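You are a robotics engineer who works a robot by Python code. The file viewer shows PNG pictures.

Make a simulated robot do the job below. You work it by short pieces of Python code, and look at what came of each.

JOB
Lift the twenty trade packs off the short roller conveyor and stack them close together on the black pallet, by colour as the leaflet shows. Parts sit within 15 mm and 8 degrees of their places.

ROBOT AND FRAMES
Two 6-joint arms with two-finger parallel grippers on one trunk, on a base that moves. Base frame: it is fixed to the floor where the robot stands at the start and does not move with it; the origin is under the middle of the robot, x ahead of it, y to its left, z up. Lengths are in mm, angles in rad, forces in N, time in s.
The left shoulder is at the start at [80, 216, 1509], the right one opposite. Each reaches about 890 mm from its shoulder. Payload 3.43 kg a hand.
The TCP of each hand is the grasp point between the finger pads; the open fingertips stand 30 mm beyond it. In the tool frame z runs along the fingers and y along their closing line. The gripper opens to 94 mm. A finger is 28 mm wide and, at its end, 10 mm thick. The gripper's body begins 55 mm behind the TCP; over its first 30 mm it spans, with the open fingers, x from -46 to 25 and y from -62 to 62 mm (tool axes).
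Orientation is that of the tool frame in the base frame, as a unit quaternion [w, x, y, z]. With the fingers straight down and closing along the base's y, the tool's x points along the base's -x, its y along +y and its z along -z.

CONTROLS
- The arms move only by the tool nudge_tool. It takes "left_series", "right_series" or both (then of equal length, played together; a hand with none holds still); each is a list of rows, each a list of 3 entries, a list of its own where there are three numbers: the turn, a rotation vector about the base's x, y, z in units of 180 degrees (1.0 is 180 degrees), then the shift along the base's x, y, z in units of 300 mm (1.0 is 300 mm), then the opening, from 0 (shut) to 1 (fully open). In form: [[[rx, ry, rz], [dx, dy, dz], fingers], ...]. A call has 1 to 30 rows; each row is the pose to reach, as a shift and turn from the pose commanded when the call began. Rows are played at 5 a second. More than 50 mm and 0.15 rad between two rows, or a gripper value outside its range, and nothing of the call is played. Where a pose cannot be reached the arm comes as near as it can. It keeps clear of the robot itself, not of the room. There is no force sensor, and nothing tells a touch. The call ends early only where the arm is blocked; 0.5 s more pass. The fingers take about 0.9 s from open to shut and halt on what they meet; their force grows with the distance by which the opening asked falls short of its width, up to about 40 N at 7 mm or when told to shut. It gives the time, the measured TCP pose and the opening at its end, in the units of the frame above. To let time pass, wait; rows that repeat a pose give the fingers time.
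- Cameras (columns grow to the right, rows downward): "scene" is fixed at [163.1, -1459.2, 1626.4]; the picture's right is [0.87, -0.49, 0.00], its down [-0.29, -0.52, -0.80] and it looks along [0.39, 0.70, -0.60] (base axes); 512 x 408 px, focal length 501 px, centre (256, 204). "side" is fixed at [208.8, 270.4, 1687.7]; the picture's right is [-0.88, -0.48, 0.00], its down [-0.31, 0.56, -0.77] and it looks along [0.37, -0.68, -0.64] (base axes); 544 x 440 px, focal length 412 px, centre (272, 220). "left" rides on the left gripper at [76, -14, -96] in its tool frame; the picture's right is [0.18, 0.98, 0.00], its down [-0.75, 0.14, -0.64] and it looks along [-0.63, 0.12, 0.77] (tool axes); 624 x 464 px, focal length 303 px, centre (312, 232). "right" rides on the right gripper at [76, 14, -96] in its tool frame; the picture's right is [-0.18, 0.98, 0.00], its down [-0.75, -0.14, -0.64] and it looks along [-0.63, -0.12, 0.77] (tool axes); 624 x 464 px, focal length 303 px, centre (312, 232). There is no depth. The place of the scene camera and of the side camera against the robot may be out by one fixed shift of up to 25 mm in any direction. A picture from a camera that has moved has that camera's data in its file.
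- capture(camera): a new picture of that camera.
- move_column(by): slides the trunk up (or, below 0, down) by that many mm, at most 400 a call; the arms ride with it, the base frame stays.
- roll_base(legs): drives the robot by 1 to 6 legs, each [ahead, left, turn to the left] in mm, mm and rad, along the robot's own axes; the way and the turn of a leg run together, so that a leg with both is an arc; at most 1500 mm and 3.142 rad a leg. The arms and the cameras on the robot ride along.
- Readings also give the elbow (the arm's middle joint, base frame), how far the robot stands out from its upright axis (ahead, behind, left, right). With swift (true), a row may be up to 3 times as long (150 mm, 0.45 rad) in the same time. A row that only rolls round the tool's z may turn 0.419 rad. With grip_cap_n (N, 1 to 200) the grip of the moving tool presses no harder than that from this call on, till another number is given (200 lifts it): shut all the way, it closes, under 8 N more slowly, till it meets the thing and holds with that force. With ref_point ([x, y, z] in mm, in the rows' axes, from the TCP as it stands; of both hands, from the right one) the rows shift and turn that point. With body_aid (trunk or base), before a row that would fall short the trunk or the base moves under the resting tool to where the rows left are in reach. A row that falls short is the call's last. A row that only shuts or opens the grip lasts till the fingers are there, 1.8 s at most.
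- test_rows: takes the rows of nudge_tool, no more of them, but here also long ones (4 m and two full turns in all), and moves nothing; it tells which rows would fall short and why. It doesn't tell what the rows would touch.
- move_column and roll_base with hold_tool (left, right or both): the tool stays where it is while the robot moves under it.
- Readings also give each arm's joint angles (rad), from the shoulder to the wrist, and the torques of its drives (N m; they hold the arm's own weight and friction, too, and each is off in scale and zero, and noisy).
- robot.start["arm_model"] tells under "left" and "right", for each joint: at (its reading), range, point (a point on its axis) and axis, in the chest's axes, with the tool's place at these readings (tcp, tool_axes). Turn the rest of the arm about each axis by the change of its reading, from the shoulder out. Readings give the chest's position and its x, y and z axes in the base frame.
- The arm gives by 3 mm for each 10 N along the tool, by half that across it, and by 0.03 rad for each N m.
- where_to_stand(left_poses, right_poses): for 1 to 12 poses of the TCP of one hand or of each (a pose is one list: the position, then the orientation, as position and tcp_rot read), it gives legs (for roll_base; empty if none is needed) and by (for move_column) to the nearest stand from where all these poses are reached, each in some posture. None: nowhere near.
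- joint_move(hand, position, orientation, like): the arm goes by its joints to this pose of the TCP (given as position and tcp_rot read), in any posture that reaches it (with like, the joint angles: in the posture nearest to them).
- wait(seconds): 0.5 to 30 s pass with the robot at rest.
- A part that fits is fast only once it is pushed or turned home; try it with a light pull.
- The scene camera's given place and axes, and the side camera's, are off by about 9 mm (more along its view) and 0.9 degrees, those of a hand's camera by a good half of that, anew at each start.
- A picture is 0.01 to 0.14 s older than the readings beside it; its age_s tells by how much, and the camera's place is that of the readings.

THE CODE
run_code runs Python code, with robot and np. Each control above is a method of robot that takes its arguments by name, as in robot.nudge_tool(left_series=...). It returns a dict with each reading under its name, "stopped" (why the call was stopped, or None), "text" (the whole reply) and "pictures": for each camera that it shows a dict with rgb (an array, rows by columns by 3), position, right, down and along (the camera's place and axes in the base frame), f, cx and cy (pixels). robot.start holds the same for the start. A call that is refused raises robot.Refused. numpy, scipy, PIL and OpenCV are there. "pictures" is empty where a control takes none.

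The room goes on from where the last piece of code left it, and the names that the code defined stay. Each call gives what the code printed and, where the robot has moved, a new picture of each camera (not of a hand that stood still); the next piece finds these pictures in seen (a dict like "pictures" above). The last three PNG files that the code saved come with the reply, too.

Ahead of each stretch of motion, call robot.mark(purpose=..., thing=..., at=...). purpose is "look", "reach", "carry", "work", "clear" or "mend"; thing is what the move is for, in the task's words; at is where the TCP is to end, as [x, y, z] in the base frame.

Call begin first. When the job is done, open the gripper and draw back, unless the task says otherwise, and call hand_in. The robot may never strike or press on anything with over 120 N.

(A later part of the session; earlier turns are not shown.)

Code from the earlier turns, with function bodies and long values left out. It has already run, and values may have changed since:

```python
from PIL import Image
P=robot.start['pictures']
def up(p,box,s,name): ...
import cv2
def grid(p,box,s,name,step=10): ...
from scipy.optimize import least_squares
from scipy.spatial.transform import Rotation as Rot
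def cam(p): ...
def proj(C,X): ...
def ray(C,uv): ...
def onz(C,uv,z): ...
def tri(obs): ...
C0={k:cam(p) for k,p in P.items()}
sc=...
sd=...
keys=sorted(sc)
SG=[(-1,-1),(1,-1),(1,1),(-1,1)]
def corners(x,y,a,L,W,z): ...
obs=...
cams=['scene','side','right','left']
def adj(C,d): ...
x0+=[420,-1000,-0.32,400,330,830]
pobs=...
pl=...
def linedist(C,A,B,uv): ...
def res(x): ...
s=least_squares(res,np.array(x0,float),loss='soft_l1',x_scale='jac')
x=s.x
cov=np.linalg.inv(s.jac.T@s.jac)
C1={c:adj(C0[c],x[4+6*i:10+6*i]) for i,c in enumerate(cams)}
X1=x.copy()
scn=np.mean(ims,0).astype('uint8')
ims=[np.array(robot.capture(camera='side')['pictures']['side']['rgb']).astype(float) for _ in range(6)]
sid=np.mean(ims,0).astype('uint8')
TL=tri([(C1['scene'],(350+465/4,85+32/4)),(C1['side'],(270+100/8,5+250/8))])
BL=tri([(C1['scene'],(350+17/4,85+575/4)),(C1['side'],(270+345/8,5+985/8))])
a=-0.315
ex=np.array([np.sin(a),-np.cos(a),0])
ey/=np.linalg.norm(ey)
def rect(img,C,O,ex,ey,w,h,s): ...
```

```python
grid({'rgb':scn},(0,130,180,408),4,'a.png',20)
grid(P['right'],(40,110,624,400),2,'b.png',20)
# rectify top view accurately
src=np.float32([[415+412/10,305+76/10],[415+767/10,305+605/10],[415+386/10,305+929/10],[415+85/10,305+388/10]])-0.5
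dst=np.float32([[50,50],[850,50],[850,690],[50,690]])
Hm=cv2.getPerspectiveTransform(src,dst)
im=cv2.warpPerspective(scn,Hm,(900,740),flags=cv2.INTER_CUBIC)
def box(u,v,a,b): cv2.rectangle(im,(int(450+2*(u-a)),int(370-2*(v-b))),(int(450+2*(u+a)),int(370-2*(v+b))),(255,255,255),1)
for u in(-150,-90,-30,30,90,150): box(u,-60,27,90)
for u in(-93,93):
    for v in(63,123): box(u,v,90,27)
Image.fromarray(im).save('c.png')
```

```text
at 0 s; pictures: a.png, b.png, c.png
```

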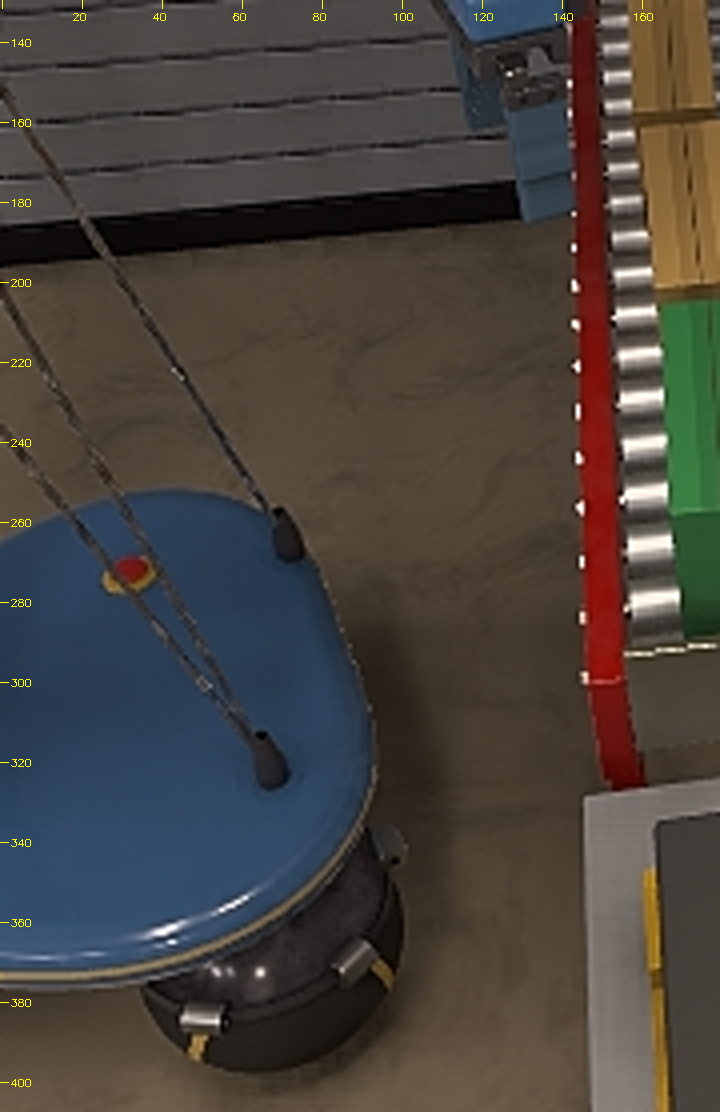

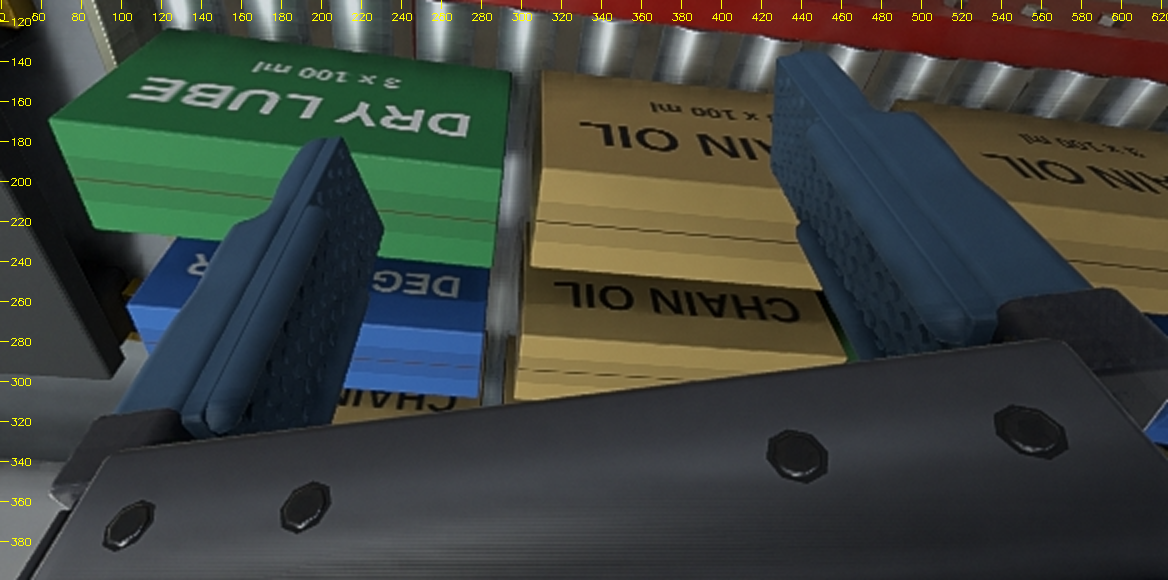

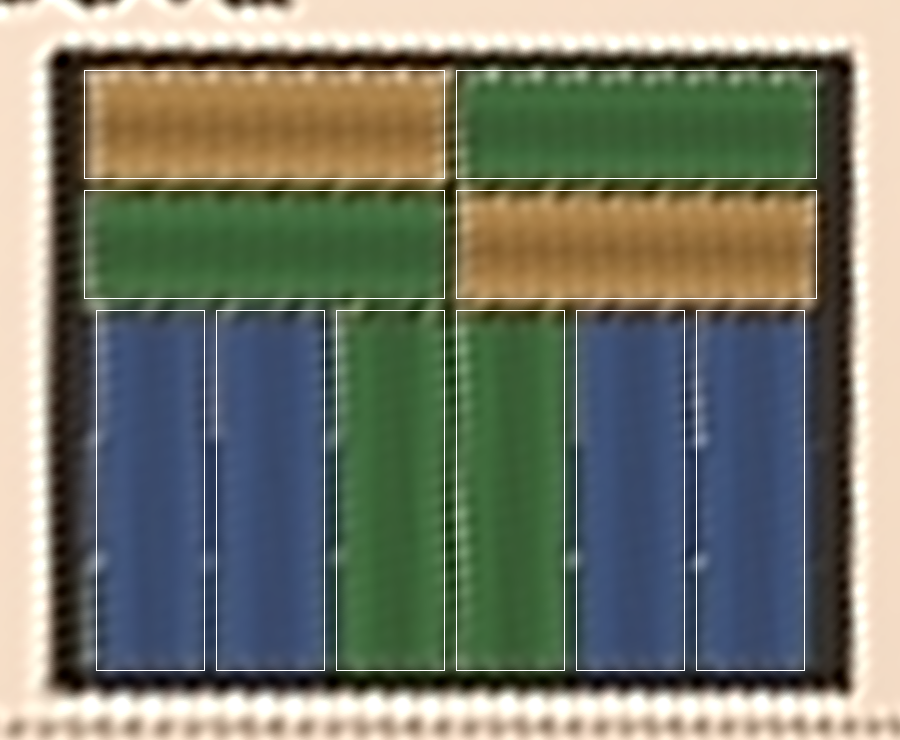

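```python
def q2R(q): return Rot.from_quat([q[1],q[2],q[3],q[0]]).as_matrix()
def R2q(R): q=Rot.from_matrix(R).as_quat(); return [q[3],q[0],q[1],q[2]]
CTn=dict(c=np.array([76,14,-96.]),f=302.8,cx=312,cy=232)
Rt=q2R(robot.start['right_tcp_rot']); pt=np.array(robot.start['right_position'])
CTn['R']=C0['right']['R']@Rt
print(CTn['R'],(C0['right']['c']-pt)@Rt)
def onplane(C,uv,n,d):
    r=ray(C,uv);n=np.array(n,float);return C['c']+r*(d-C['c']@n)/(r@n)
for uv in [(428,139),(440,136),(452,135),(477,165),(498,166),(525,198),(584,254),(211,179),(198,180),(172,216),(155,222),(98,316)]:
    print(uv,onplane(CTn,uv,[1,0,0],14).round(1))
for uv in [(425.5,195),(231,225)]: print(uv,onplane(CTn,uv,[1,0,0],-14).round(1))
A0=X1[-4]; ev=np.array([np.cos(A0),np.sin(A0),0]); eu=np.array([np.sin(A0),-np.cos(A0),0])
def vu(p): p=np.array(p);return np.array([p@ev,p@eu,p[2]]).round(0)
for z in (100,120):print('ball',onz(C1['scene'],(68,365),z).round())
for z in (250,300,350):print(z,[onz(C1['scene'],q,z).round() for q in [(67,325),(71,268),(93,320),(45,252),(5,375)]])
print('conv foot',vu(onz(C1['side'],(30+935/3,140+762/3),0)),'table foot',vu(onz(C1['side'],(30+977/3,140+699/3),0)),'left foot',vu(onz(C1['left'],(892/2.7,40+15/2.7),0)))
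print('r foot',vu(onz(C1['right'],(785/3,28/3),0)),vu(onz(C1['right'],(668/3,36/3),0)))
print('rail',vu(tri([(C1['scene'],(135+46/4,280+78/4)),(C1['right'],(236/3,201/3))])))
print('table',vu(tri([(C1['scene'],(135+43/4,280+197/4)),(C1['right'],(288/3,120/3))])))
print('table r',vu(onz(C1['side'],(320+905/6,130+346/6),760)))
print('leaf',vu(TL),vu(BL),'pallet',vu([X1[-6],X1[-5],X1[-1]]))
for j,k in enumerate(keys):print(k,vu([*X1[28+3*j:30+3*j],0]))
```

```text
[[-1.829e-01  9.831e-01  8.000e-04]
 [-7.542e-01 -1.397e-01 -6.416e-01]
 [-6.306e-01 -1.179e-01  7.671e-01]] [ 77.5  15.5 -95.9]
(428, 139) [14.  53.9 31.5]
(440, 136) [14.  59.2 32.4]
(452, 135) [14.  63.9 31.4]
(477, 165) [14.  63.4  4.1]
(498, 166) [14.  69.3  1.2]
(525, 198) [ 14.   68.2 -18.8]
(584, 254) [ 14.   69.1 -43.4]
(211, 179) [ 14.  -45.7  28.6]
(198, 180) [ 14.  -52.6  29.8]
(172, 216) [ 14.  -55.2   2.1]
(155, 222) [ 14.  -61.6  -0.4]
(98, 316) [ 14.  -60.3 -44.6]
(425.5, 195) [-14.   53.7  29.4]
(231, 225) [-14.  -46.2  28.7]
ball [ 113. -176.  100.]
ball [ 113. -193.  120.]
250 [array([ 148., -135.,  250.]), array([220., 143., 250.]), array([ 232., -153.,  250.]), array([148., 284., 250.]), array([ -63., -247.,  250.])]
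300 [array([ 148., -182.,  300.]), array([218.,  86., 300.]), array([ 229., -200.,  300.]), array([148., 221., 300.]), array([ -55., -290.,  300.])]
350 [array([ 149., -229.,  350.]), array([215.,  29., 350.]), array([ 226., -246.,  350.]), array([148., 159., 350.]), array([ -47., -333.,  350.])]
conv foot [508. 486.   0.] table foot [526. 606.   0.] left foot [ 506. -198.    0.]
r foot [499. 503.   0.] [520. 621.   0.]
rail [507. 563. 833.]
table [497. 582. 762.]
table r [ 498. 1133.  760.]
leaf [1055.  644. 1297.] [ 904.  645. 1037.] pallet [698. 855. 826.]
(0, 0) [587. 453.   0.]
(0, 1) [585. 255.   0.]
(0, 2) [580.  56.   0.]
(0, 3) [ 582. -142.    0.]
(1, 0) [691. 454.   0.]
(1, 1) [689. 254.   0.]
(1, 2) [691.  55.   0.]
(1, 3) [ 691. -144.    0.]
(2, 0) [799. 450.   0.]
(2, 1) [799. 256.   0.]
(2, 2) [796.  58.   0.]
(2, 3) [ 790. -141.    0.]
(3, 0) [886. 451.   0.]
(3, 1) [897. 257.   0.]
(3, 2) [910.  56.   0.]
(3, 3) [ 905. -143.    0.]
(4, 0) [1015.  451.    0.]
(4, 1) [1012.  251.    0.]
(4, 2) [1013.   54.    0.]
(4, 3) [1011. -141.    0.]
at 0 s; pictures: none, as the robot has not moved
```

```python
grid(P['right'],(410,120,600,300),5,'a.png',10)
grid(P['right'],(90,160,250,340),5,'b.png',10)
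grid({'rgb':sid},(170,300,250,410),8,'c.png',10)
```

```text
at 0 s; pictures: a.png, b.png, c.png
```

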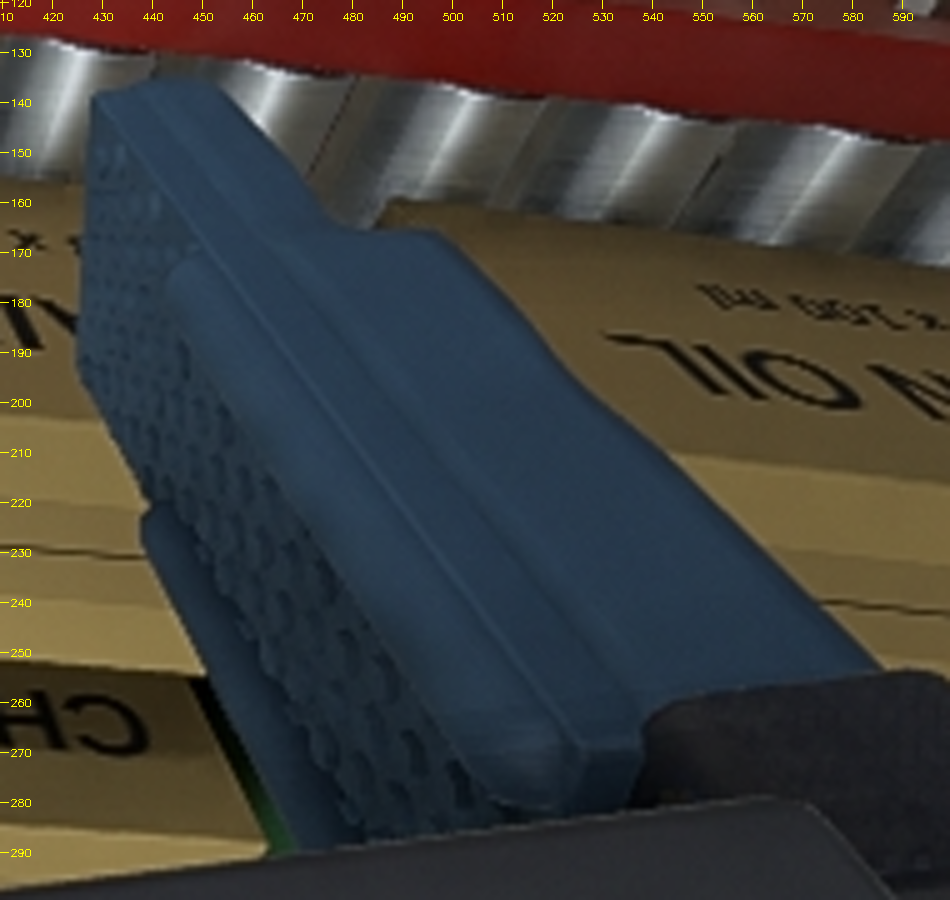

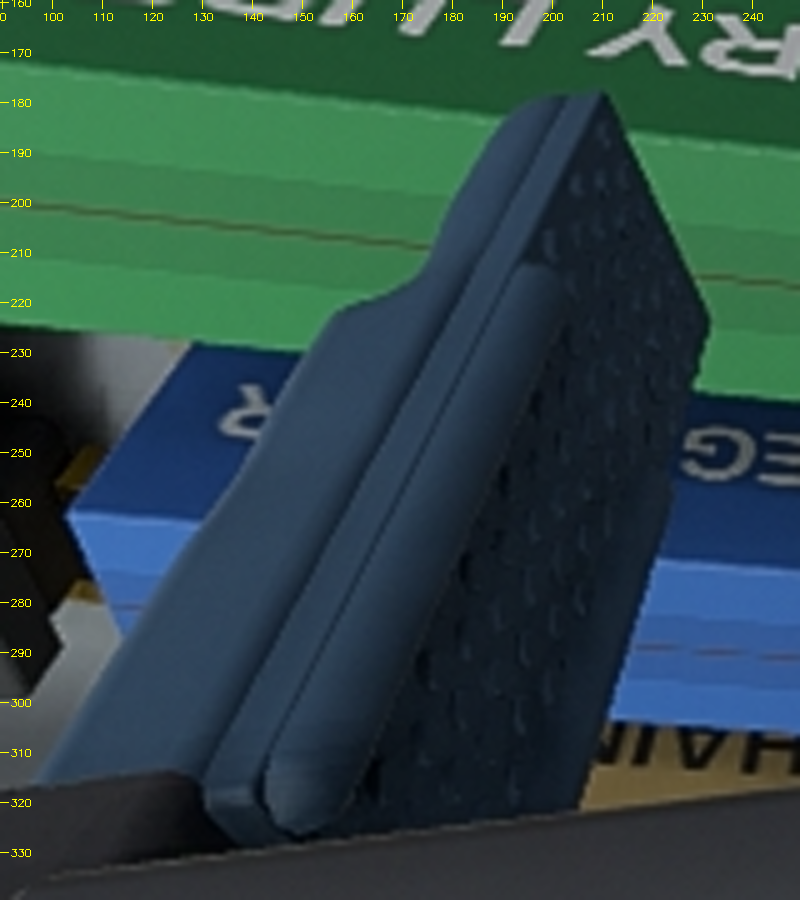

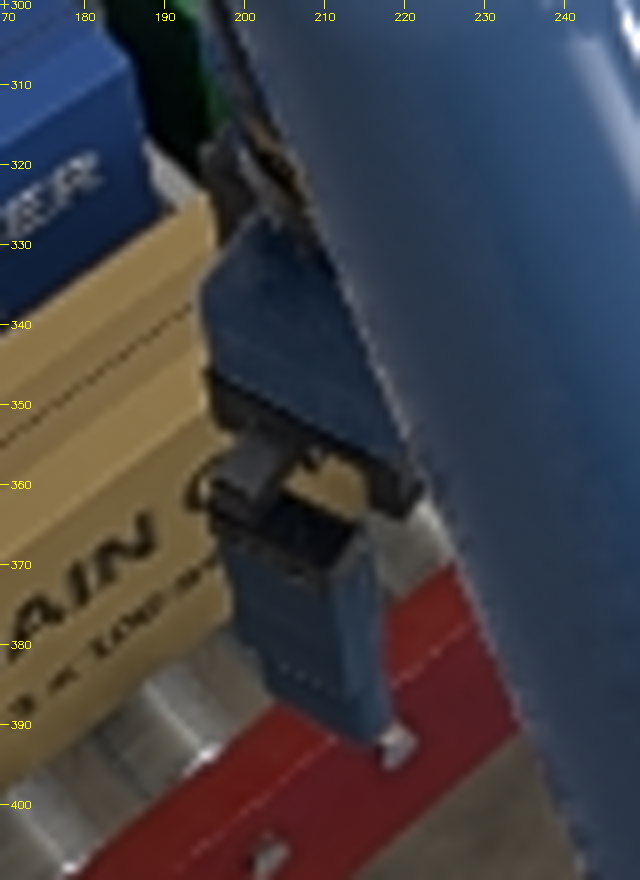

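```python
AM=robot.start['arm_model']
def fk(q,side='right',full=False):
    m=AM[side];R=np.eye(3);t=np.zeros(3);pts=[]
    for i in range(7):
        p=np.array(m['point'][i]);pts.append(R@p+t)
        if i==2: continue
        ax=np.array(m['axis'][i]);ax=ax/np.linalg.norm(ax)
        Ri=Rot.from_rotvec(ax*(q[i]-m['at'][i])).as_matrix()
        t=R@(p-Ri@p)+t;R=R@Ri
    pos=R@np.array(m['tcp'])+t;Rt=R@np.array(m['tool_axes']).T
    return (pos,Rt,pts) if full else (pos,Rt)
idx=[0,1,3,4,5,6]
def ik(pos,Rt,q0,side='right'):
    rg=np.array(AM[side]['range'])[idx]
    def f(z):
        q=np.zeros(7);q[idx]=z;p,R=fk(q,side)
        return np.r_[p-pos,200*Rot.from_matrix(R@Rt.T).as_rotvec()]
    s=least_squares(f,np.clip(np.array(q0)[idx],rg[:,0]+1e-3,rg[:,1]-1e-3),bounds=(rg[:,0],rg[:,1]))
    q=np.zeros(7);q[idx]=s.x;return q,np.linalg.norm(s.fun)
# planar scan
for dz in (0,):
  for z in (925,1000,1030,1055,1075,1100,1125,1150):
    out=[]
    for d in (150,200,250,300,350,400,450,500,550,575,600,625,650,665):
        q,e=ik(np.array([80+d,-215.5,z-1508.5]),np.diag([-1.,1,-1]),[0,.4,0,1.4,0,-1.8,0])
        out.append(f"{d}:{'%.2f/%.2f'%(q[3],q[5]) if e<0.5 else 'X'}")
    print(z,' '.join(out))
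print(vu(onz(C1['scene'],(60,190),0)),vu(onz(C1['scene'],(0,194),0)),vu(onz(C1['scene'],(125,184),0)))
print(robot.test_rows(right_series=[[[0,0,0],[0.4,-0.1,-0.4],1]])['text'])
print(robot.test_rows(right_series=[[[0,0,0],[0.45,-0.4,-0.4],1]])['text'])
print(robot.test_rows(right_series=[[[0,0,0],[0.5,-0.5,-0.4],1]])['text'])
print(robot.test_rows(right_series=[[[0,0,0],[0,0,0.15],1]])['text'])
```

```text
925 150:2.09/-1.52 200:2.01/-1.58 250:1.91/-1.62 300:1.79/-1.64 350:1.65/-1.64 400:1.49/-1.61 450:1.29/-1.56 500:1.04/-1.48 550:0.65/-1.31 575:X 600:X 625:X 650:X 665:X
1000 150:2.33/-1.75 200:2.24/-1.82 250:2.14/-1.86 300:2.02/-1.88 350:1.87/-1.87 400:1.71/-1.85 450:1.53/-1.80 500:1.31/-1.73 550:1.03/-1.62 575:0.85/-1.54 600:0.58/-1.41 625:X 650:X 665:X
1030 150:2.42/-1.85 200:2.33/-1.92 250:2.22/-1.96 300:2.09/-1.97 350:1.95/-1.97 400:1.79/-1.94 450:1.60/-1.89 500:1.39/-1.82 550:1.13/-1.71 575:0.96/-1.64 600:0.75/-1.54 625:0.34/-1.34 650:X 665:X
1055 150:2.49/-1.94 200:2.40/-2.01 250:X 300:X 350:X 400:X 450:1.66/-1.96 500:1.45/-1.89 550:1.20/-1.79 575:1.04/-1.72 600:0.85/-1.63 625:0.58/-1.50 650:X 665:X
1075 150:X 200:X 250:X 300:X 350:X 400:X 450:X 500:1.49/-1.94 550:1.25/-1.84 575:1.10/-1.78 600:0.92/-1.70 625:0.68/-1.58 650:X 665:X
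1100 150:X 200:X 250:X 300:X 350:X 400:X 450:X 500:X 550:1.30/-1.91 575:1.16/-1.85 600:0.99/-1.77 625:0.78/-1.67 650:0.39/-1.47 665:X
1125 150:X 200:X 250:X 300:X 350:X 400:X 450:X 500:X 550:1.35/-1.98 575:1.21/-1.92 600:1.05/-1.84 625:0.85/-1.75 650:0.55/-1.60 665:X
1150 150:X 200:X 250:X 300:X 350:X 400:X 450:X 500:X 550:X 575:1.25/-1.98 600:1.09/-1.90 625:0.91/-1.81 650:0.65/-1.68 665:0.33/-1.52
[  -35. -1129.     0.] [ -351. -1141.     0.] [  318. -1133.     0.]
every row is in reach
right hand would fall short: row 1 (row 1: the arm is stretched; short by 7.0 mm and 0.0 rad; the last pose is in reach with the trunk moved by -150.0 mm; with body_aid the robot looks for a place from which the rows are in reach)
right hand would fall short: row 1 (row 1: the arm is stretched; short by 33.0 mm and 0.0 rad; the last pose is in reach with the trunk moved by -200.0 mm; with body_aid the robot looks for a place from which the rows are in reach)
right hand would fall short: row 1 (row 1: joint 5 at its end (1 is at the shoulder); short by 35.0 mm and 0.0 rad; no clear posture reaches the last pose from here; it does with the base -71.0 mm ahead and 71.0 to the left; it does with the tool turned by [-0.262, 0.0, 0.0] rad about the base axes; with body_aid the robot looks for a place from which the rows are in reach)
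at 0 s; pictures: scene, side
```

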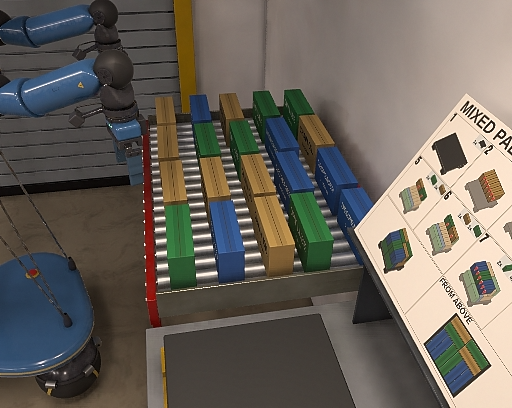

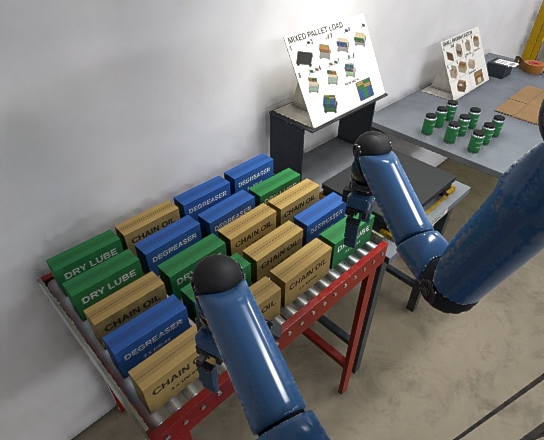

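```python
outl=[(0,540),(60,510),(110,495),(170,489),(230,495),(280,520),(315,555),(345,620),(368,690),(378,750),(372,810),(340,870),(290,920),(230,958),(150,980),(70,987),(0,985)]
for z in (240,265,290):
    pts=np.array([onz(C1['scene'],(a/4,130+b/4),z) for a,b in outl])
    print(z,[(int(p[0]),int(p[1])) for p in pts])
    print('  ',[(int(np.degrees(np.arctan2(p[1],p[0]))),int(np.hypot(p[0],p[1]))) for p in pts])
ball=[(143,990),(170,1035),(220,1066),(270,1073),(330,1055),(380,1005),(403,940),(395,885)]
def f(x):
    c=np.array([x[0],x[1],x[2]]);o=[]
    for a,b in ball:
        d=ray(C1['scene'],(a/4,130+b/4));w=c-C1['scene']['c'];o.append(np.linalg.norm(w-d*(w@d))-x[2])
    return o
s=least_squares(f,[113,-180,110]);print(s.x,s.fun)
print('roller',onz(C1['scene'],(408/4,130+848/4),150))
```

```text
240 [(-20, 297), (36, 316), (83, 316), (138, 299), (190, 262), (226, 202), (246, 136), (251, 35), (249, -61), (239, -135), (219, -198), (180, -248), (133, -278), (83, -293), (24, -284), (-31, -262), (-78, -235)]
   [(93, 298), (83, 318), (75, 327), (65, 329), (54, 324), (41, 303), (29, 281), (8, 253), (-13, 256), (-29, 275), (-42, 295), (-53, 306), (-64, 309), (-74, 304), (-85, 285), (-96, 264), (-108, 248)]
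265 [(-17, 266), (38, 284), (85, 285), (138, 267), (189, 231), (225, 172), (244, 108), (249, 9), (247, -86), (238, -158), (217, -220), (180, -269), (133, -299), (85, -313), (27, -305), (-27, -283), (-74, -257)]
   [(93, 266), (82, 287), (73, 297), (62, 301), (50, 299), (37, 284), (23, 267), (2, 249), (-19, 262), (-33, 286), (-45, 310), (-56, 324), (-65, 328), (-74, 325), (-84, 306), (-95, 285), (-106, 267)]
290 [(-14, 235), (41, 253), (86, 253), (139, 236), (188, 201), (224, 143), (242, 80), (247, -17), (245, -110), (236, -181), (216, -242), (179, -290), (134, -320), (86, -334), (29, -326), (-24, -304), (-70, -278)]
   [(93, 235), (80, 256), (71, 268), (59, 274), (46, 276), (32, 266), (18, 255), (-3, 248), (-24, 269), (-37, 298), (-48, 325), (-58, 341), (-67, 347), (-75, 345), (-84, 327), (-94, 305), (-104, 287)]
[ 114.80120222 -185.30219123  107.9763165 ] [ 0.97888203 -0.65236651 -1.21697991  0.21660335  1.37598074 -0.39445743
 -0.18752781 -0.12322355]
roller [ 241.06467943 -175.47994266  150.        ]
at 0 s; pictures: none, as the robot has not moved
```

```python
EZ=np.array([0,0,1.])
def W(v,u,z=0): return v*ev+u*eu+z*EZ
def VU(p): p=np.array(p,float);return np.array([p@ev,p@eu,p[2]])
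ST={'last':robot.start}
LOG=[]
def base_pose(r=None):
    r=r or ST['last'];c=np.array(r['chest position']);ax=np.array(r['chest axes'])
    return c,np.arctan2(ax[0][1],ax[0][0])
def show(r):
    c,h=base_pose(r);sh=c+Rot.from_rotvec([0,0,h]).apply([79.7,-215.5,0])
    print('t',r['t'],'stopped',r['stopped'],'| tcp',VU(r['right_position']).round(1),'w',r['right_gripper_width'],'| axis',VU(c).round(1),'phi',round(np.degrees(h-A0),2),'sh',VU(sh)[:2].round(),'q',r['right_joint angles'])
def leg(c,h,c2,h2):
    th=h2-h;d=Rot.from_rotvec([0,0,-h-th/2]).apply(c2-c)/np.sinc(th/2/np.pi)
    return [float(d[0]),float(d[1]),float(th)]
def axis_for(vs,us,phi):
    h=A0+np.radians(phi);return W(vs,us)-Rot.from_rotvec([0,0,h]).apply([79.7,-215.5,0]),h
c,h=base_pose();c2,h2=axis_for(349,640,40)
L=leg(c*[1,1,0],h,c2,h2);print(L,VU(c2))
robot.mark(purpose='reach',thing='tan trade pack',at=[float(a) for a in W(799,450,928)])
r=robot.roll_base(legs=[L]);ST['last']=r;show(r);print(r['text'])
```

```text
[-124.04993419165059, -535.8444051220321, 0.38862410575281386] [149.425528 526.147595   0.      ]
t 4.4 stopped None | tcp [ 736.6  677.7 1044.6] w 93.9 | axis [ 145.9  530.7 1507. ] phi 39.12 sh [344. 648.] q [0.761, 0.141, 0.0, 1.841, 0.0, -1.983, -0.761]
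t: 4.4
left_position: [421.5, -425.6, 1021.0]
left_tcp_rot: [0.0, -0.185, 0.983, -0.001]
left_gripper_width: 93.9
left_joint angles: [-0.604, 0.307, 0.0, 1.545, 0.0, -1.852, 0.606]
left_joint torques: [0.0, 14.34, -0.29, 6.28, 0.11, 0.03, -0.01]
left_elbow: [115.6, -356.2, 1172.7]
right_position: [495.2, -869.9, 1044.6]
right_tcp_rot: [0.0, -0.186, 0.983, 0.0]
right_gripper_width: 93.9
right_joint angles: [0.761, 0.141, 0.0, 1.841, 0.0, -1.983, -0.761]
right_joint torques: [0.42, 10.05, -0.37, 7.09, -0.08, 0.06, 0.04]
right_elbow: [211.6, -755.5, 1157.7]
trunk travel left (down, up): [-840.0, 0.0]
robot x, y, heading: [-21.4, -549.5, 0.376]
stands out: [512.0, 347.0, 348.0, 548.0]
chest position: [-22.7, -549.9, 1507.0]
chest axes: [[0.9312, 0.3646, -0.0003], [-0.3646, 0.9312, -0.0007], [0.0, 0.0007, 1.0]]
at 4 s; pictures: scene, right, left, side
```

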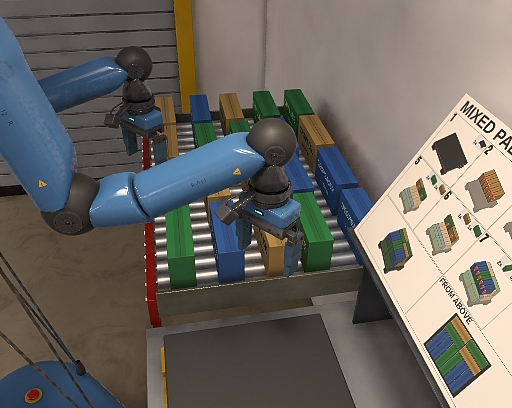

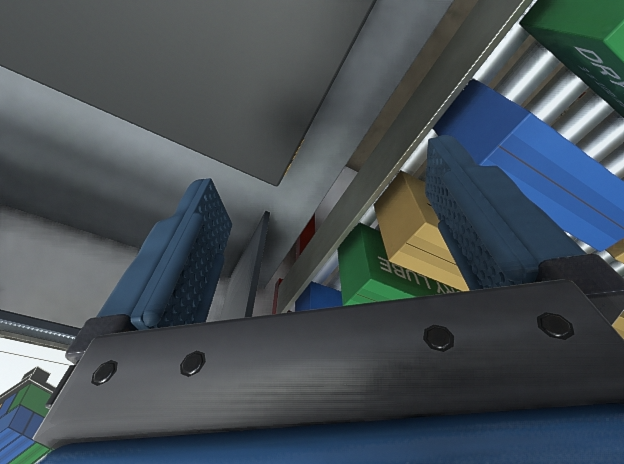

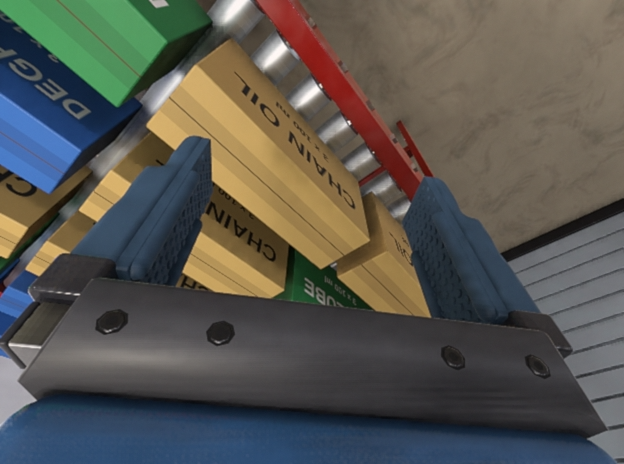

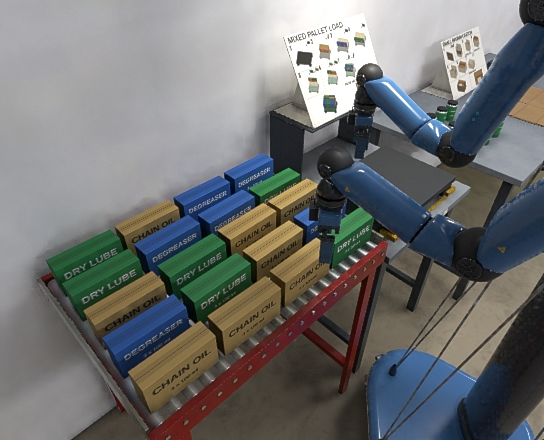

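```python
from scipy.ndimage import map_coordinates, gaussian_filter
from scipy.sparse import lil_matrix
for rr,pp in((robot.start,P),(r,seen)):
    for s_ in('right','left'):
        Rt=q2R(rr[s_+'_tcp_rot']);c_=cam(pp[s_]);print(s_,((c_['c']-rr[s_+'_position'])@Rt).round(1),(c_['R']@Rt).round(4).tolist())
print(r['pictures'].keys())
def nominal(side):
    sg=1 if side=='right' else -1
    al=np.array([-0.6305,-0.1183*sg,0.7671]);al/=np.linalg.norm(al)
    ri=np.array([-0.1838*sg,0.983,0]);ri-=al*(ri@al);ri/=np.linalg.norm(ri)
    return np.array([76,14.*sg,-96]),np.array([ri,np.cross(al,ri),al])
IM=[]   # stored pictures
def add_img(name,pic,rd=None,state=None,rgb=None):
    d=dict(name=name,rgb=np.array(pic['rgb'] if rgb is None else rgb).astype('uint8'),C=cam(pic),state=state)
    if name in('right','left'):
        c0,R0=nominal(name);C=d['C']
        Ra=C['R'].T@R0;Ra=Rot.from_matrix(Ra).as_matrix();pa=C['c']-Ra@c0
        Rb=q2R(rd[name+'_tcp_rot']);pb=np.array(rd[name+'_position'])
        d['Rt']=Rot.from_matrix([Ra,Rb]).mean().as_matrix();d['pt']=(pa+pb)/2;d['w']=rd[name+'_gripper_width']
        d['diff']=(pa-pb,Rot.from_matrix(Ra@Rb.T).as_rotvec())
    d['g']=gaussian_filter(d['rgb'].astype(float)**0.8*3,(0.6,0.6,0));IM.append(d);return d
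add_img('scene',P['scene'],rgb=scn);add_img('side',P['side'],rgb=sid);add_img('side',seen['side'])
for rr,pp in((robot.start,P),(r,seen)):
    for s_ in('right','left'): print(add_img(s_,pp[s_],rr)['diff'])
```

```text
right [ 77.5  15.5 -95.9] [[-0.1829, 0.9831, 0.0008], [-0.7542, -0.1397, -0.6416], [-0.6306, -0.1179, 0.7671]]
left [ 76.4 -15.3 -95.8] [[0.1843, 0.9829, -0.0025], [-0.7539, 0.1397, -0.642], [-0.6305, 0.1202, 0.7668]]
right [ 74.9  14.8 -96.2] [[-0.185, 0.9827, 0.0], [-0.7541, -0.1419, -0.6412], [-0.6301, -0.1187, 0.7673]]
left [ 75.7 -13.  -96.1] [[0.1853, 0.9827, -0.0025], [-0.7535, 0.1404, -0.6422], [-0.6307, 0.1208, 0.7666]]
dict_keys([])
(array([-1.48537273,  1.54324066, -0.09471501]), array([-5.07797813e-04,  2.38555534e-05,  1.21025063e-03]))
(array([-0.39114352, -1.0545416 , -0.18634713]), array([ 0.00226322, -0.0001308 ,  0.00026579]))
(array([0.73553847, 1.07631584, 0.17095826]), array([ 0.00018508,  0.00041878, -0.00100316]))
(array([-0.14430903,  1.37932871,  0.20845562]), array([0.00227405, 0.00043403, 0.00121319]))
at 4 s; pictures: none, as the robot has not moved
```

```python
# parameters: dict name -> array ; priors: name -> (mean, sigma)
PAR={};PRI={}
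def setp(n,v,m=None,s=None):
    PAR[n]=np.array(v,float)
    if s is not None: PRI[n]=(np.array(v if m is None else m,float),np.array(s,float)*np.ones(len(v)))
setp('dim',[180,54,100],s=[3,2,3]);setp('zc',[822],s=[20])
setp('pal',[X1[-6],X1[-5],X1[-4],400,320,824],s=[30,30,.05,5,5,20])
for j,k in enumerate(keys): setp(('s',k),X1[28+3*j:31+3*j],s=[15,15,.06])
setp('scene',X1[4:10],m=[0]*6,s=[18]*3+[.012]*3);setp('side',X1[10:16],m=[0]*6,s=[18]*3+[.012]*3)
setp('right',[0]*6,s=[3]*3+[.006]*3);setp('left',[0]*6,s=[3]*3+[.006]*3)
def Rz(a): return np.array([[np.cos(a),-np.sin(a),0],[np.sin(a),np.cos(a),0],[0,0,1]])
def getbox(o,Pm,im=None):
    L,Wd,H=Pm['dim']
    if o=='pal':
        p=Pm['pal'];return np.array([p[0],p[1],p[5]-6]),Rz(p[2]),np.array([p[4]/2,p[3]/2,6])
    p=Pm[o]
    if o[0]=='s': return np.array([p[0],p[1],Pm['zc'][0]+H/2]),Rz(p[2]),np.array([Wd/2,L/2,H/2])
    if o[0]=='p': return np.array([p[0],p[1],Pm['pal'][5]+H*(o[2]+.5)]),Rz(p[2]),np.array([Wd/2,L/2,H/2])
    if o[0]=='h':
        pt,Rt=toolpose(im,Pm);Rb=Rt@Rot.from_rotvec(p[3:6]).as_matrix()@np.array([[0,1,0],[1,0,0],[0,0,-1.]])
        return pt+Rt@p[:3]-Rb[:,2]*H/2,Rb,np.array([Wd/2,L/2,H/2])
def toolpose(im,Pm):
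    d=Pm.get(('i',im.get('pid',im['id'])),np.zeros(6));return im['pt']+d[:3],Rot.from_rotvec(d[3:]).as_matrix()@im['Rt']
def getcam(im,Pm):
    n=im['name']
    if n in('scene','side'): return adj(C0[n],Pm[n])
    c0,R0=nominal(n);d=Pm[n];pt,Rt=toolpose(im,Pm)
    C=dict(im['C']);C['c']=pt+Rt@(c0+d[:3]);C['R']=R0@Rot.from_rotvec(d[3:]).as_matrix().T@Rt.T;return C
CS=np.array([[a,b,c] for c in(1,-1) for a,b in SG],float)
ED=[(0,1),(1,2),(2,3),(3,0),(4,5),(5,6),(6,7),(7,4),(0,4),(1,5),(2,6),(3,7)]
def bc(b): return b[0]+(CS*b[2])@b[1].T
def hit(c,X,b):
    o=(c-b[0])@b[1];d=(X-c)@b[1];d=np.where(np.abs(d)<1e-9,1e-9,d)
    t1=(-b[2]-o)/d;t2=(b[2]-o)/d;tn=np.minimum(t1,t2).max(1);tf=np.maximum(t1,t2).min(1)
    return (tn<tf)&(tf>0)&(tn<1-1.0/np.linalg.norm(X-c,axis=1))
def handmask(im):
    m=np.zeros(im['rgb'].shape[:2],'uint8');n=im['name']
    if n in('right','left'):
        c0,R0=nominal(n);d=PAR[n];C=dict(im['C']);C['c']=c0+d[:3];C['R']=R0@Rot.from_rotvec(d[3:]).as_matrix().T
        for sg in(1,-1):
            for (y0,y1,z0,z1) in((-1,13,0,32),(-2,20,-45,6),(-2,28,-58,-36)):
                pts=[[x,sg*(im['w']/2+y),z] for x in(-16,16) for y in(y0,y1) for z in(z0,z1)]
                cv2.fillConvexPoly(m,cv2.convexHull(proj(C,pts).astype('int32')),1)
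        poly=np.array([[20,464],[45,380],[88,333],[565,275],[624,320],[624,464]])
        if n=='left': poly=np.array([[0,464],[0,380],[20,370],[88,274],[545,320],[624,440],[624,464]])
        cv2.fillPoly(m,[poly],1);m=cv2.dilate(m,np.ones((7,7),'uint8'))
    for poly in im.get('mask',[]): cv2.fillPoly(m,[np.array(poly,'int32')],1)
    return m
def extract(im,R=4,only=None):
    C=getcam(im,PAR);objs=im['state'];B={o:getbox(o,PAR,im) for o in objs};m=handmask(im);h,w=m.shape;out=[]
    for o in objs:
        if only is not None and o not in only: continue
        cs=bc(B[o])
        for ei,(i,j) in enumerate(ED):
            if o=='pal' and ei>3: continue
            if o[0]=='p' and o!='pal' and 4<=ei<8 and o[2]==1: continue
            t=np.linspace(.06,.94,60);X=cs[i]+t[:,None]*(cs[j]-cs[i])
            ok=((X-C['c'])@C['R'][2])>20
            for b in B.values(): ok&=~hit(C['c'],X,b)
            if not ok.any(): continue
            uv=proj(C,X);ok&=(uv[:,0]>R+2)&(uv[:,0]<w-R-2)&(uv[:,1]>R+2)&(uv[:,1]<h-R-2)
            ok[ok]&=m[uv[ok,1].astype(int),uv[ok,0].astype(int)]==0
            ok[1:-1]&=ok[:-2]&ok[2:]
            I=np.where(ok)[0]
            if len(I)<3: continue
            ln=np.linalg.norm(uv[I[-1]]-uv[I[0]])
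            if ln<5: continue
            tt=(uv[I[-1]]-uv[I[0]])/ln;nn=np.array([-tt[1],tt[0]])
            I=I[np.unique(np.linspace(0,len(I)-1,int(np.clip(ln/7,2,12))).round().astype(int))]
            s=np.arange(-R-1,R+1.01,.25);pts=uv[I][:,None,None,:]+s[None,:,None,None]*nn+np.array([-1.5,0,1.5])[None,None,:,None]*tt-.5
            v=np.stack([map_coordinates(im['g'][...,c],[pts[...,1],pts[...,0]],order=1,mode='nearest').mean(2) for c in range(3)],-1)
            g=np.linalg.norm(v[:,6:]-v[:,:-6],axis=2);ss=s[3:-3];gw=g*np.exp(-.5*(ss/(R*.9))**2)
            for a,ii in enumerate(I):
                k=gw[a].argmax()
                while 0<k<len(ss)-1 and max(g[a,k-1],g[a,k+1])>g[a,k]: k+=1 if g[a,k+1]>g[a,k-1] else -1
                if k<1 or k>len(ss)-2 or g[a,k]<7: continue
                dd=.5*(g[a,k-1]-g[a,k+1])/(g[a,k-1]-2*g[a,k]+g[a,k+1]-1e-9)
                out.append((o,i,j,uv[ii]+nn*(ss[k]+.25*dd)))
    return out
def pack_obs(ob):
    G={}
    for o,i,j,uv in ob: G.setdefault(o,[]).append((i,j,*uv))
    return {o:np.array(a) for o,a in G.items()}
def imres(im,Pm,objs=None):
    C=getcam(im,Pm);out={}
    for o,a in im['obs'].items():
        if objs is not None and o not in objs: continue
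        q=(bc(getbox(o,Pm,im))-C['c'])@C['R'].T;n=np.cross(q[a[:,0].astype(int)],q[a[:,1].astype(int)])
        d=np.stack([a[:,2]-C['cx'],a[:,3]-C['cy'],np.full(len(a),C['f'])],1)
        out[o]=(n*d).sum(1)/np.hypot(n[:,0],n[:,1])
    return out
def solve(ims,free,its=4,sig=1.0):
    off={};n=0
    for k in free: off[k]=n;n+=len(PAR[k])
    for it in range(its):
        Hh=np.zeros((n,n));g=np.zeros(n)
        for k in free:
            if k in PRI:
                m,s=PRI[k];I=np.arange(off[k],off[k]+len(m));Hh[I,I]+=1/s**2;g[I]+=(PAR[k]-m)/s**2
        for im in ims:
            r0=imres(im,PAR)
            if not r0: continue
            os_=list(r0);rv=np.concatenate([r0[o] for o in os_]);st=dict(zip(os_,np.cumsum([0]+[len(r0[o]) for o in os_])))
            glob=['dim','zc','pal',im['name'],('i',im.get('pid',im['id']))];cols=[];J=[]
            for k in free:
                if k in glob: sub=None
                elif k in r0: sub=[k]
                else: continue
                for a in range(len(PAR[k])):
                    e=1e-4;old=PAR[k][a];PAR[k][a]=old+e;r1=imres(im,PAR,sub);PAR[k][a]=old
                    col=np.zeros(len(rv))
                    for o in r1: col[st[o]:st[o]+len(r1[o])]=(r1[o]-r0[o])/e
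                    J.append(col);cols.append(off[k]+a)
            if not J: continue
            J=np.array(J).T;w=1/(1+(rv/.7)**2)/sig**2
            Hh[np.ix_(cols,cols)]+=J.T@(J*w[:,None]);g[cols]+=J.T@(w*rv)
        dx=-np.linalg.solve(Hh,g)
        for k in free: PAR[k]+=dx[off[k]:off[k]+len(PAR[k])]
    cov=np.sqrt(np.diag(np.linalg.inv(Hh)))
    return {k:cov[off[k]:off[k]+len(PAR[k])] for k in free}
def overlay(im,name,s=2,box=None):
    C=getcam(im,PAR);img=cv2.resize(im['rgb'],None,fx=s,fy=s,interpolation=cv2.INTER_CUBIC)
    B={o:getbox(o,PAR,im) for o in im['state']};m=handmask(im);h,w=m.shape
    for o,b in B.items():
        cs=bc(b)
        for i,j in ED:
            X=cs[i]+np.linspace(0,1,50)[:,None]*(cs[j]-cs[i]);ok=((X-C['c'])@C['R'][2])>20
            for b2 in B.values(): ok&=~hit(C['c'],X,b2)
            for u,v in proj(C,X[ok]) if ok.any() else []:
                if 0<=u<w and 0<=v<h and not m[int(v),int(u)]: img[int(v*s),int(u*s)]=(255,255,255);cv2.circle(img,(int(u*s),int(v*s)),1,(255,0,255),-1)
    if box: img=img[box[1]*s:box[3]*s,box[0]*s:box[2]*s]
    Image.fromarray(img).save(name)
STATE=['pal']+[('s',k) for k in keys]
for i,im in enumerate(IM):
    im['id']=i;im['state']=list(STATE)
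    if im['name'] in('right','left'): setp(('i',i),[0]*6,s=[.8,.8,.6,.002,.002,.002])
IM[0]['mask']=[[(350,228),(466,90),(512,90),(512,408),(440,408)]]
IM[1]['mask']=[[(188,270),(205,250),(245,255),(330,440),(250,440),(192,395)],[(340,130),(395,130),(470,280),(420,290),(374,215),(358,252),(341,250)]]
IM[2]['mask']=[[(305,205),(315,150),(345,145),(480,240),(440,270),(350,200),(338,268),(316,268)],[(350,60),(480,130),(470,170),(375,160),(350,160)]]
for i,n in ((3,'a.png'),(5,'b.png'),(6,'c.png')): overlay(IM[i],n)
```

```text
at 4 s; pictures: a.png, b.png, c.png
```

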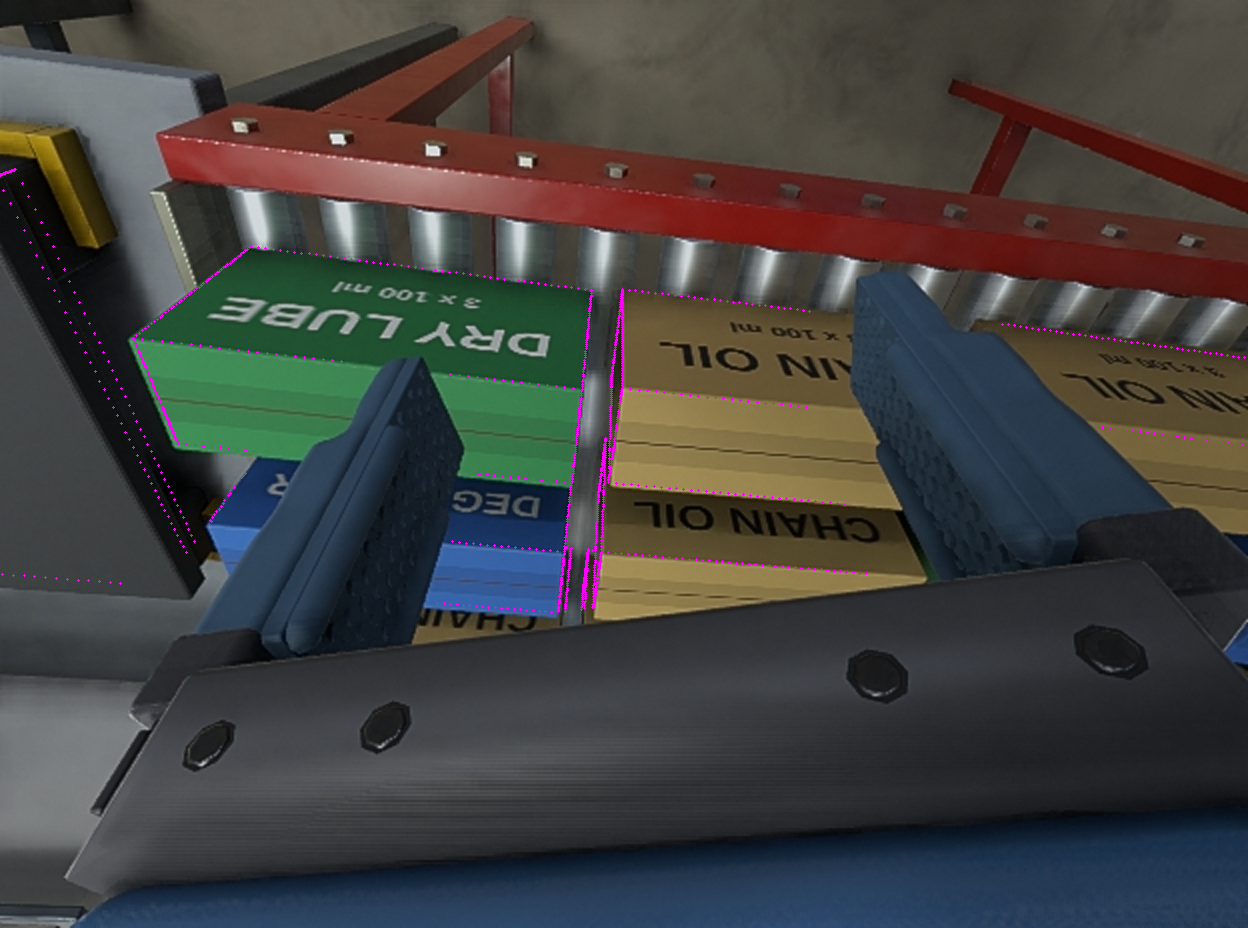

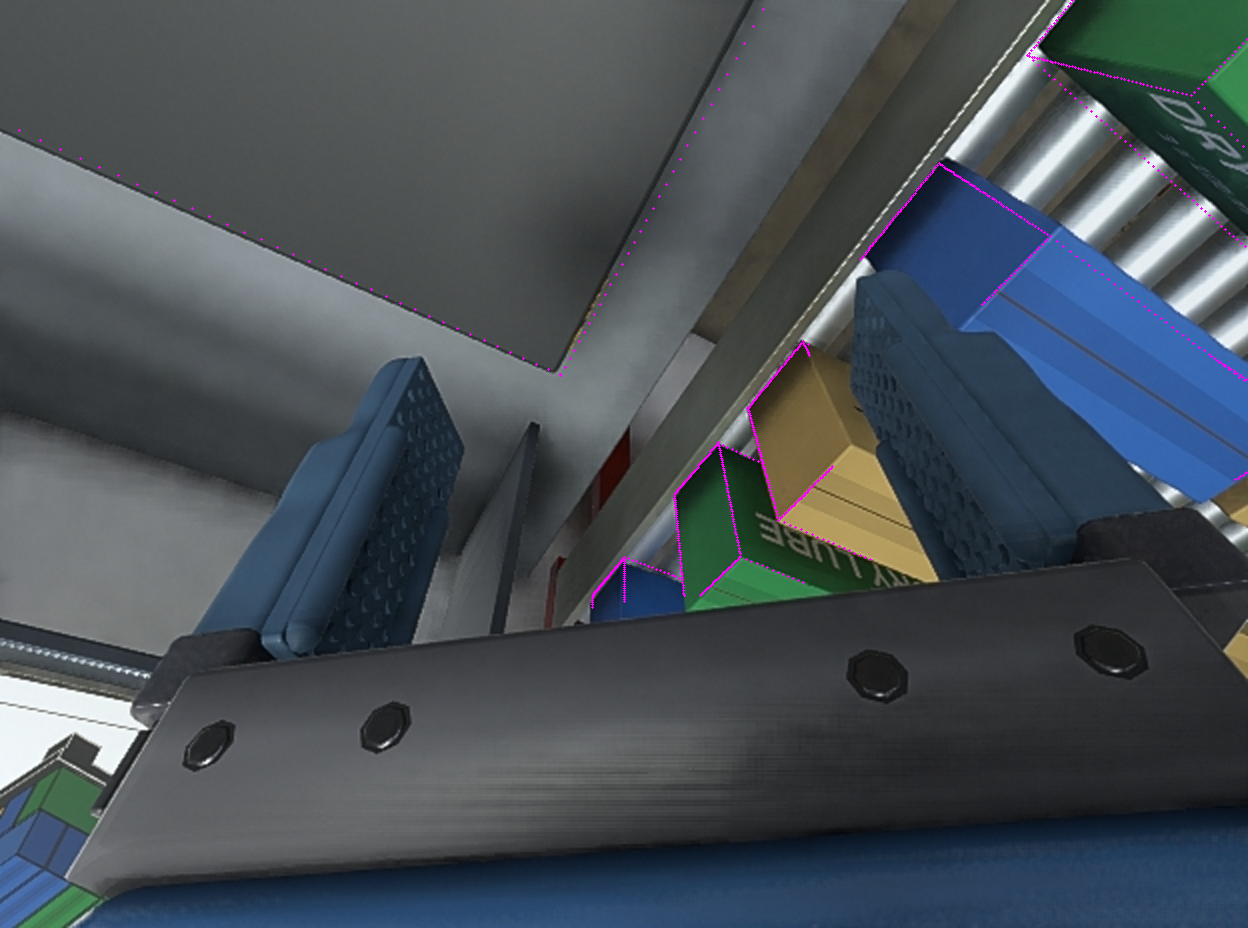

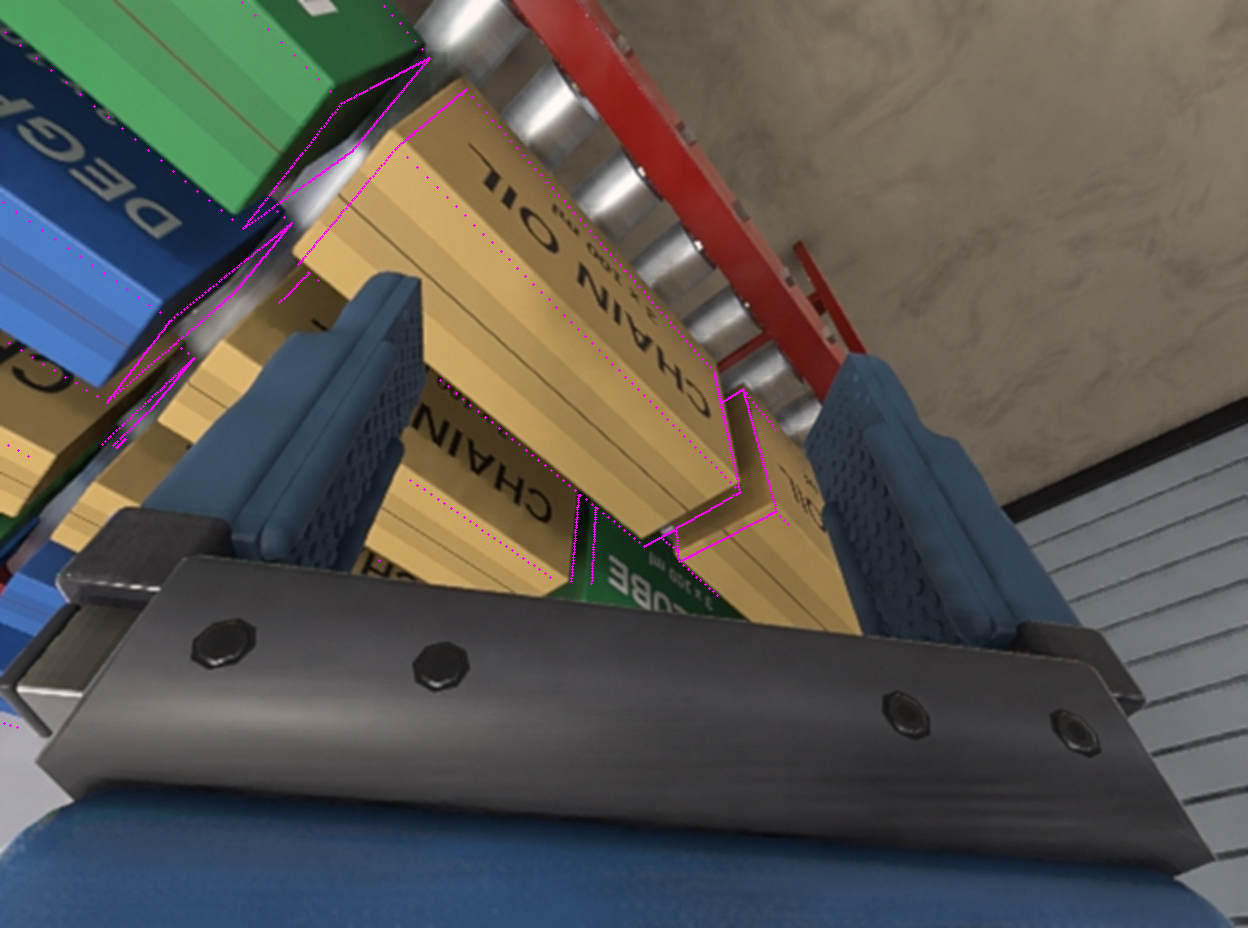

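```python
import time
PAR['right']=X1[16:22]*0;t0=time.time()
def report(sg=None):
    print('dim',PAR['dim'].round(1),'zc',PAR['zc'].round(1))
    p=PAR['pal'];print('pal',VU([p[0],p[1],p[5]]).round(1),np.degrees(p[2]-A0).round(2),p[3:5].round(1), None if sg is None else sg['pal'].round(3))
    for n in cams: print(n,PAR[n][:3].round(1),PAR[n][3:].round(4),None if sg is None or n not in sg else sg[n][:3].round(1))
def stats(ims):
    for im in ims:
        rv=np.concatenate(list(imres(im,PAR).values()));print(im['id'],im['name'],len(rv),'med',np.median(np.abs(rv)).round(2),'in',(np.abs(rv)<1).mean().round(2),PAR.get(('i',im['id']),np.zeros(0)).round(4))
for R in (9,6,4,3):
    for im in IM: im['obs']=pack_obs(extract(im,R if im['name'] in('right','left') else 2))
    sg=solve(IM,list(PAR),its=4)
report(sg);stats(IM);print(time.time()-t0)
for i,n in ((3,'a.png'),(5,'b.png'),(6,'c.png')): overlay(IM[i],n)
```

```text
dim [180.1  56.1  98.5] zc [824.2]
pal [696.  862.6 832.4] 0.27 [398.7 319.3] [2.290e+00 2.640e+00 3.000e-03 3.045e+00 1.253e+00 2.346e+00]
scene [-6.9 28.5  1.5] [-0.0106 -0.0119  0.0155] [3.6 3.5 3.5]
side [-19.1  14.1   6.2] [ 0.0001  0.006  -0.0028] [3.2 3.  3.3]
right [-0.8 -2.   1.5] [-0.0026  0.0032  0.0078] [2.  1.9 2.1]
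left [-0.9  1.6 -1. ] [ 0.0047 -0.0053  0.0002] [1.9 1.8 2.1]
0 scene 470 med 0.15 in 0.94 []
1 side 460 med 0.14 in 0.95 []
2 side 491 med 0.15 in 0.96 []
3 right 224 med 0.17 in 0.91 [-1.956e-01  1.710e-01  1.273e-01  1.100e-03 -1.000e-04 -6.000e-04]
4 left 77 med 0.15 in 0.96 [-7.150e-02 -1.353e-01 -4.297e-01  6.000e-04  2.000e-04 -3.000e-04]
5 right 144 med 0.15 in 0.94 [ 3.490e-01 -1.975e-01 -1.861e-01 -9.000e-04  2.000e-04 -2.000e-04]
6 left 217 med 0.17 in 0.94 [ 3.400e-02  2.857e-01  4.703e-01 -8.000e-04 -1.100e-03  2.000e-04]
21.17622423171997
at 4 s; pictures: a.png, b.png, c.png
```

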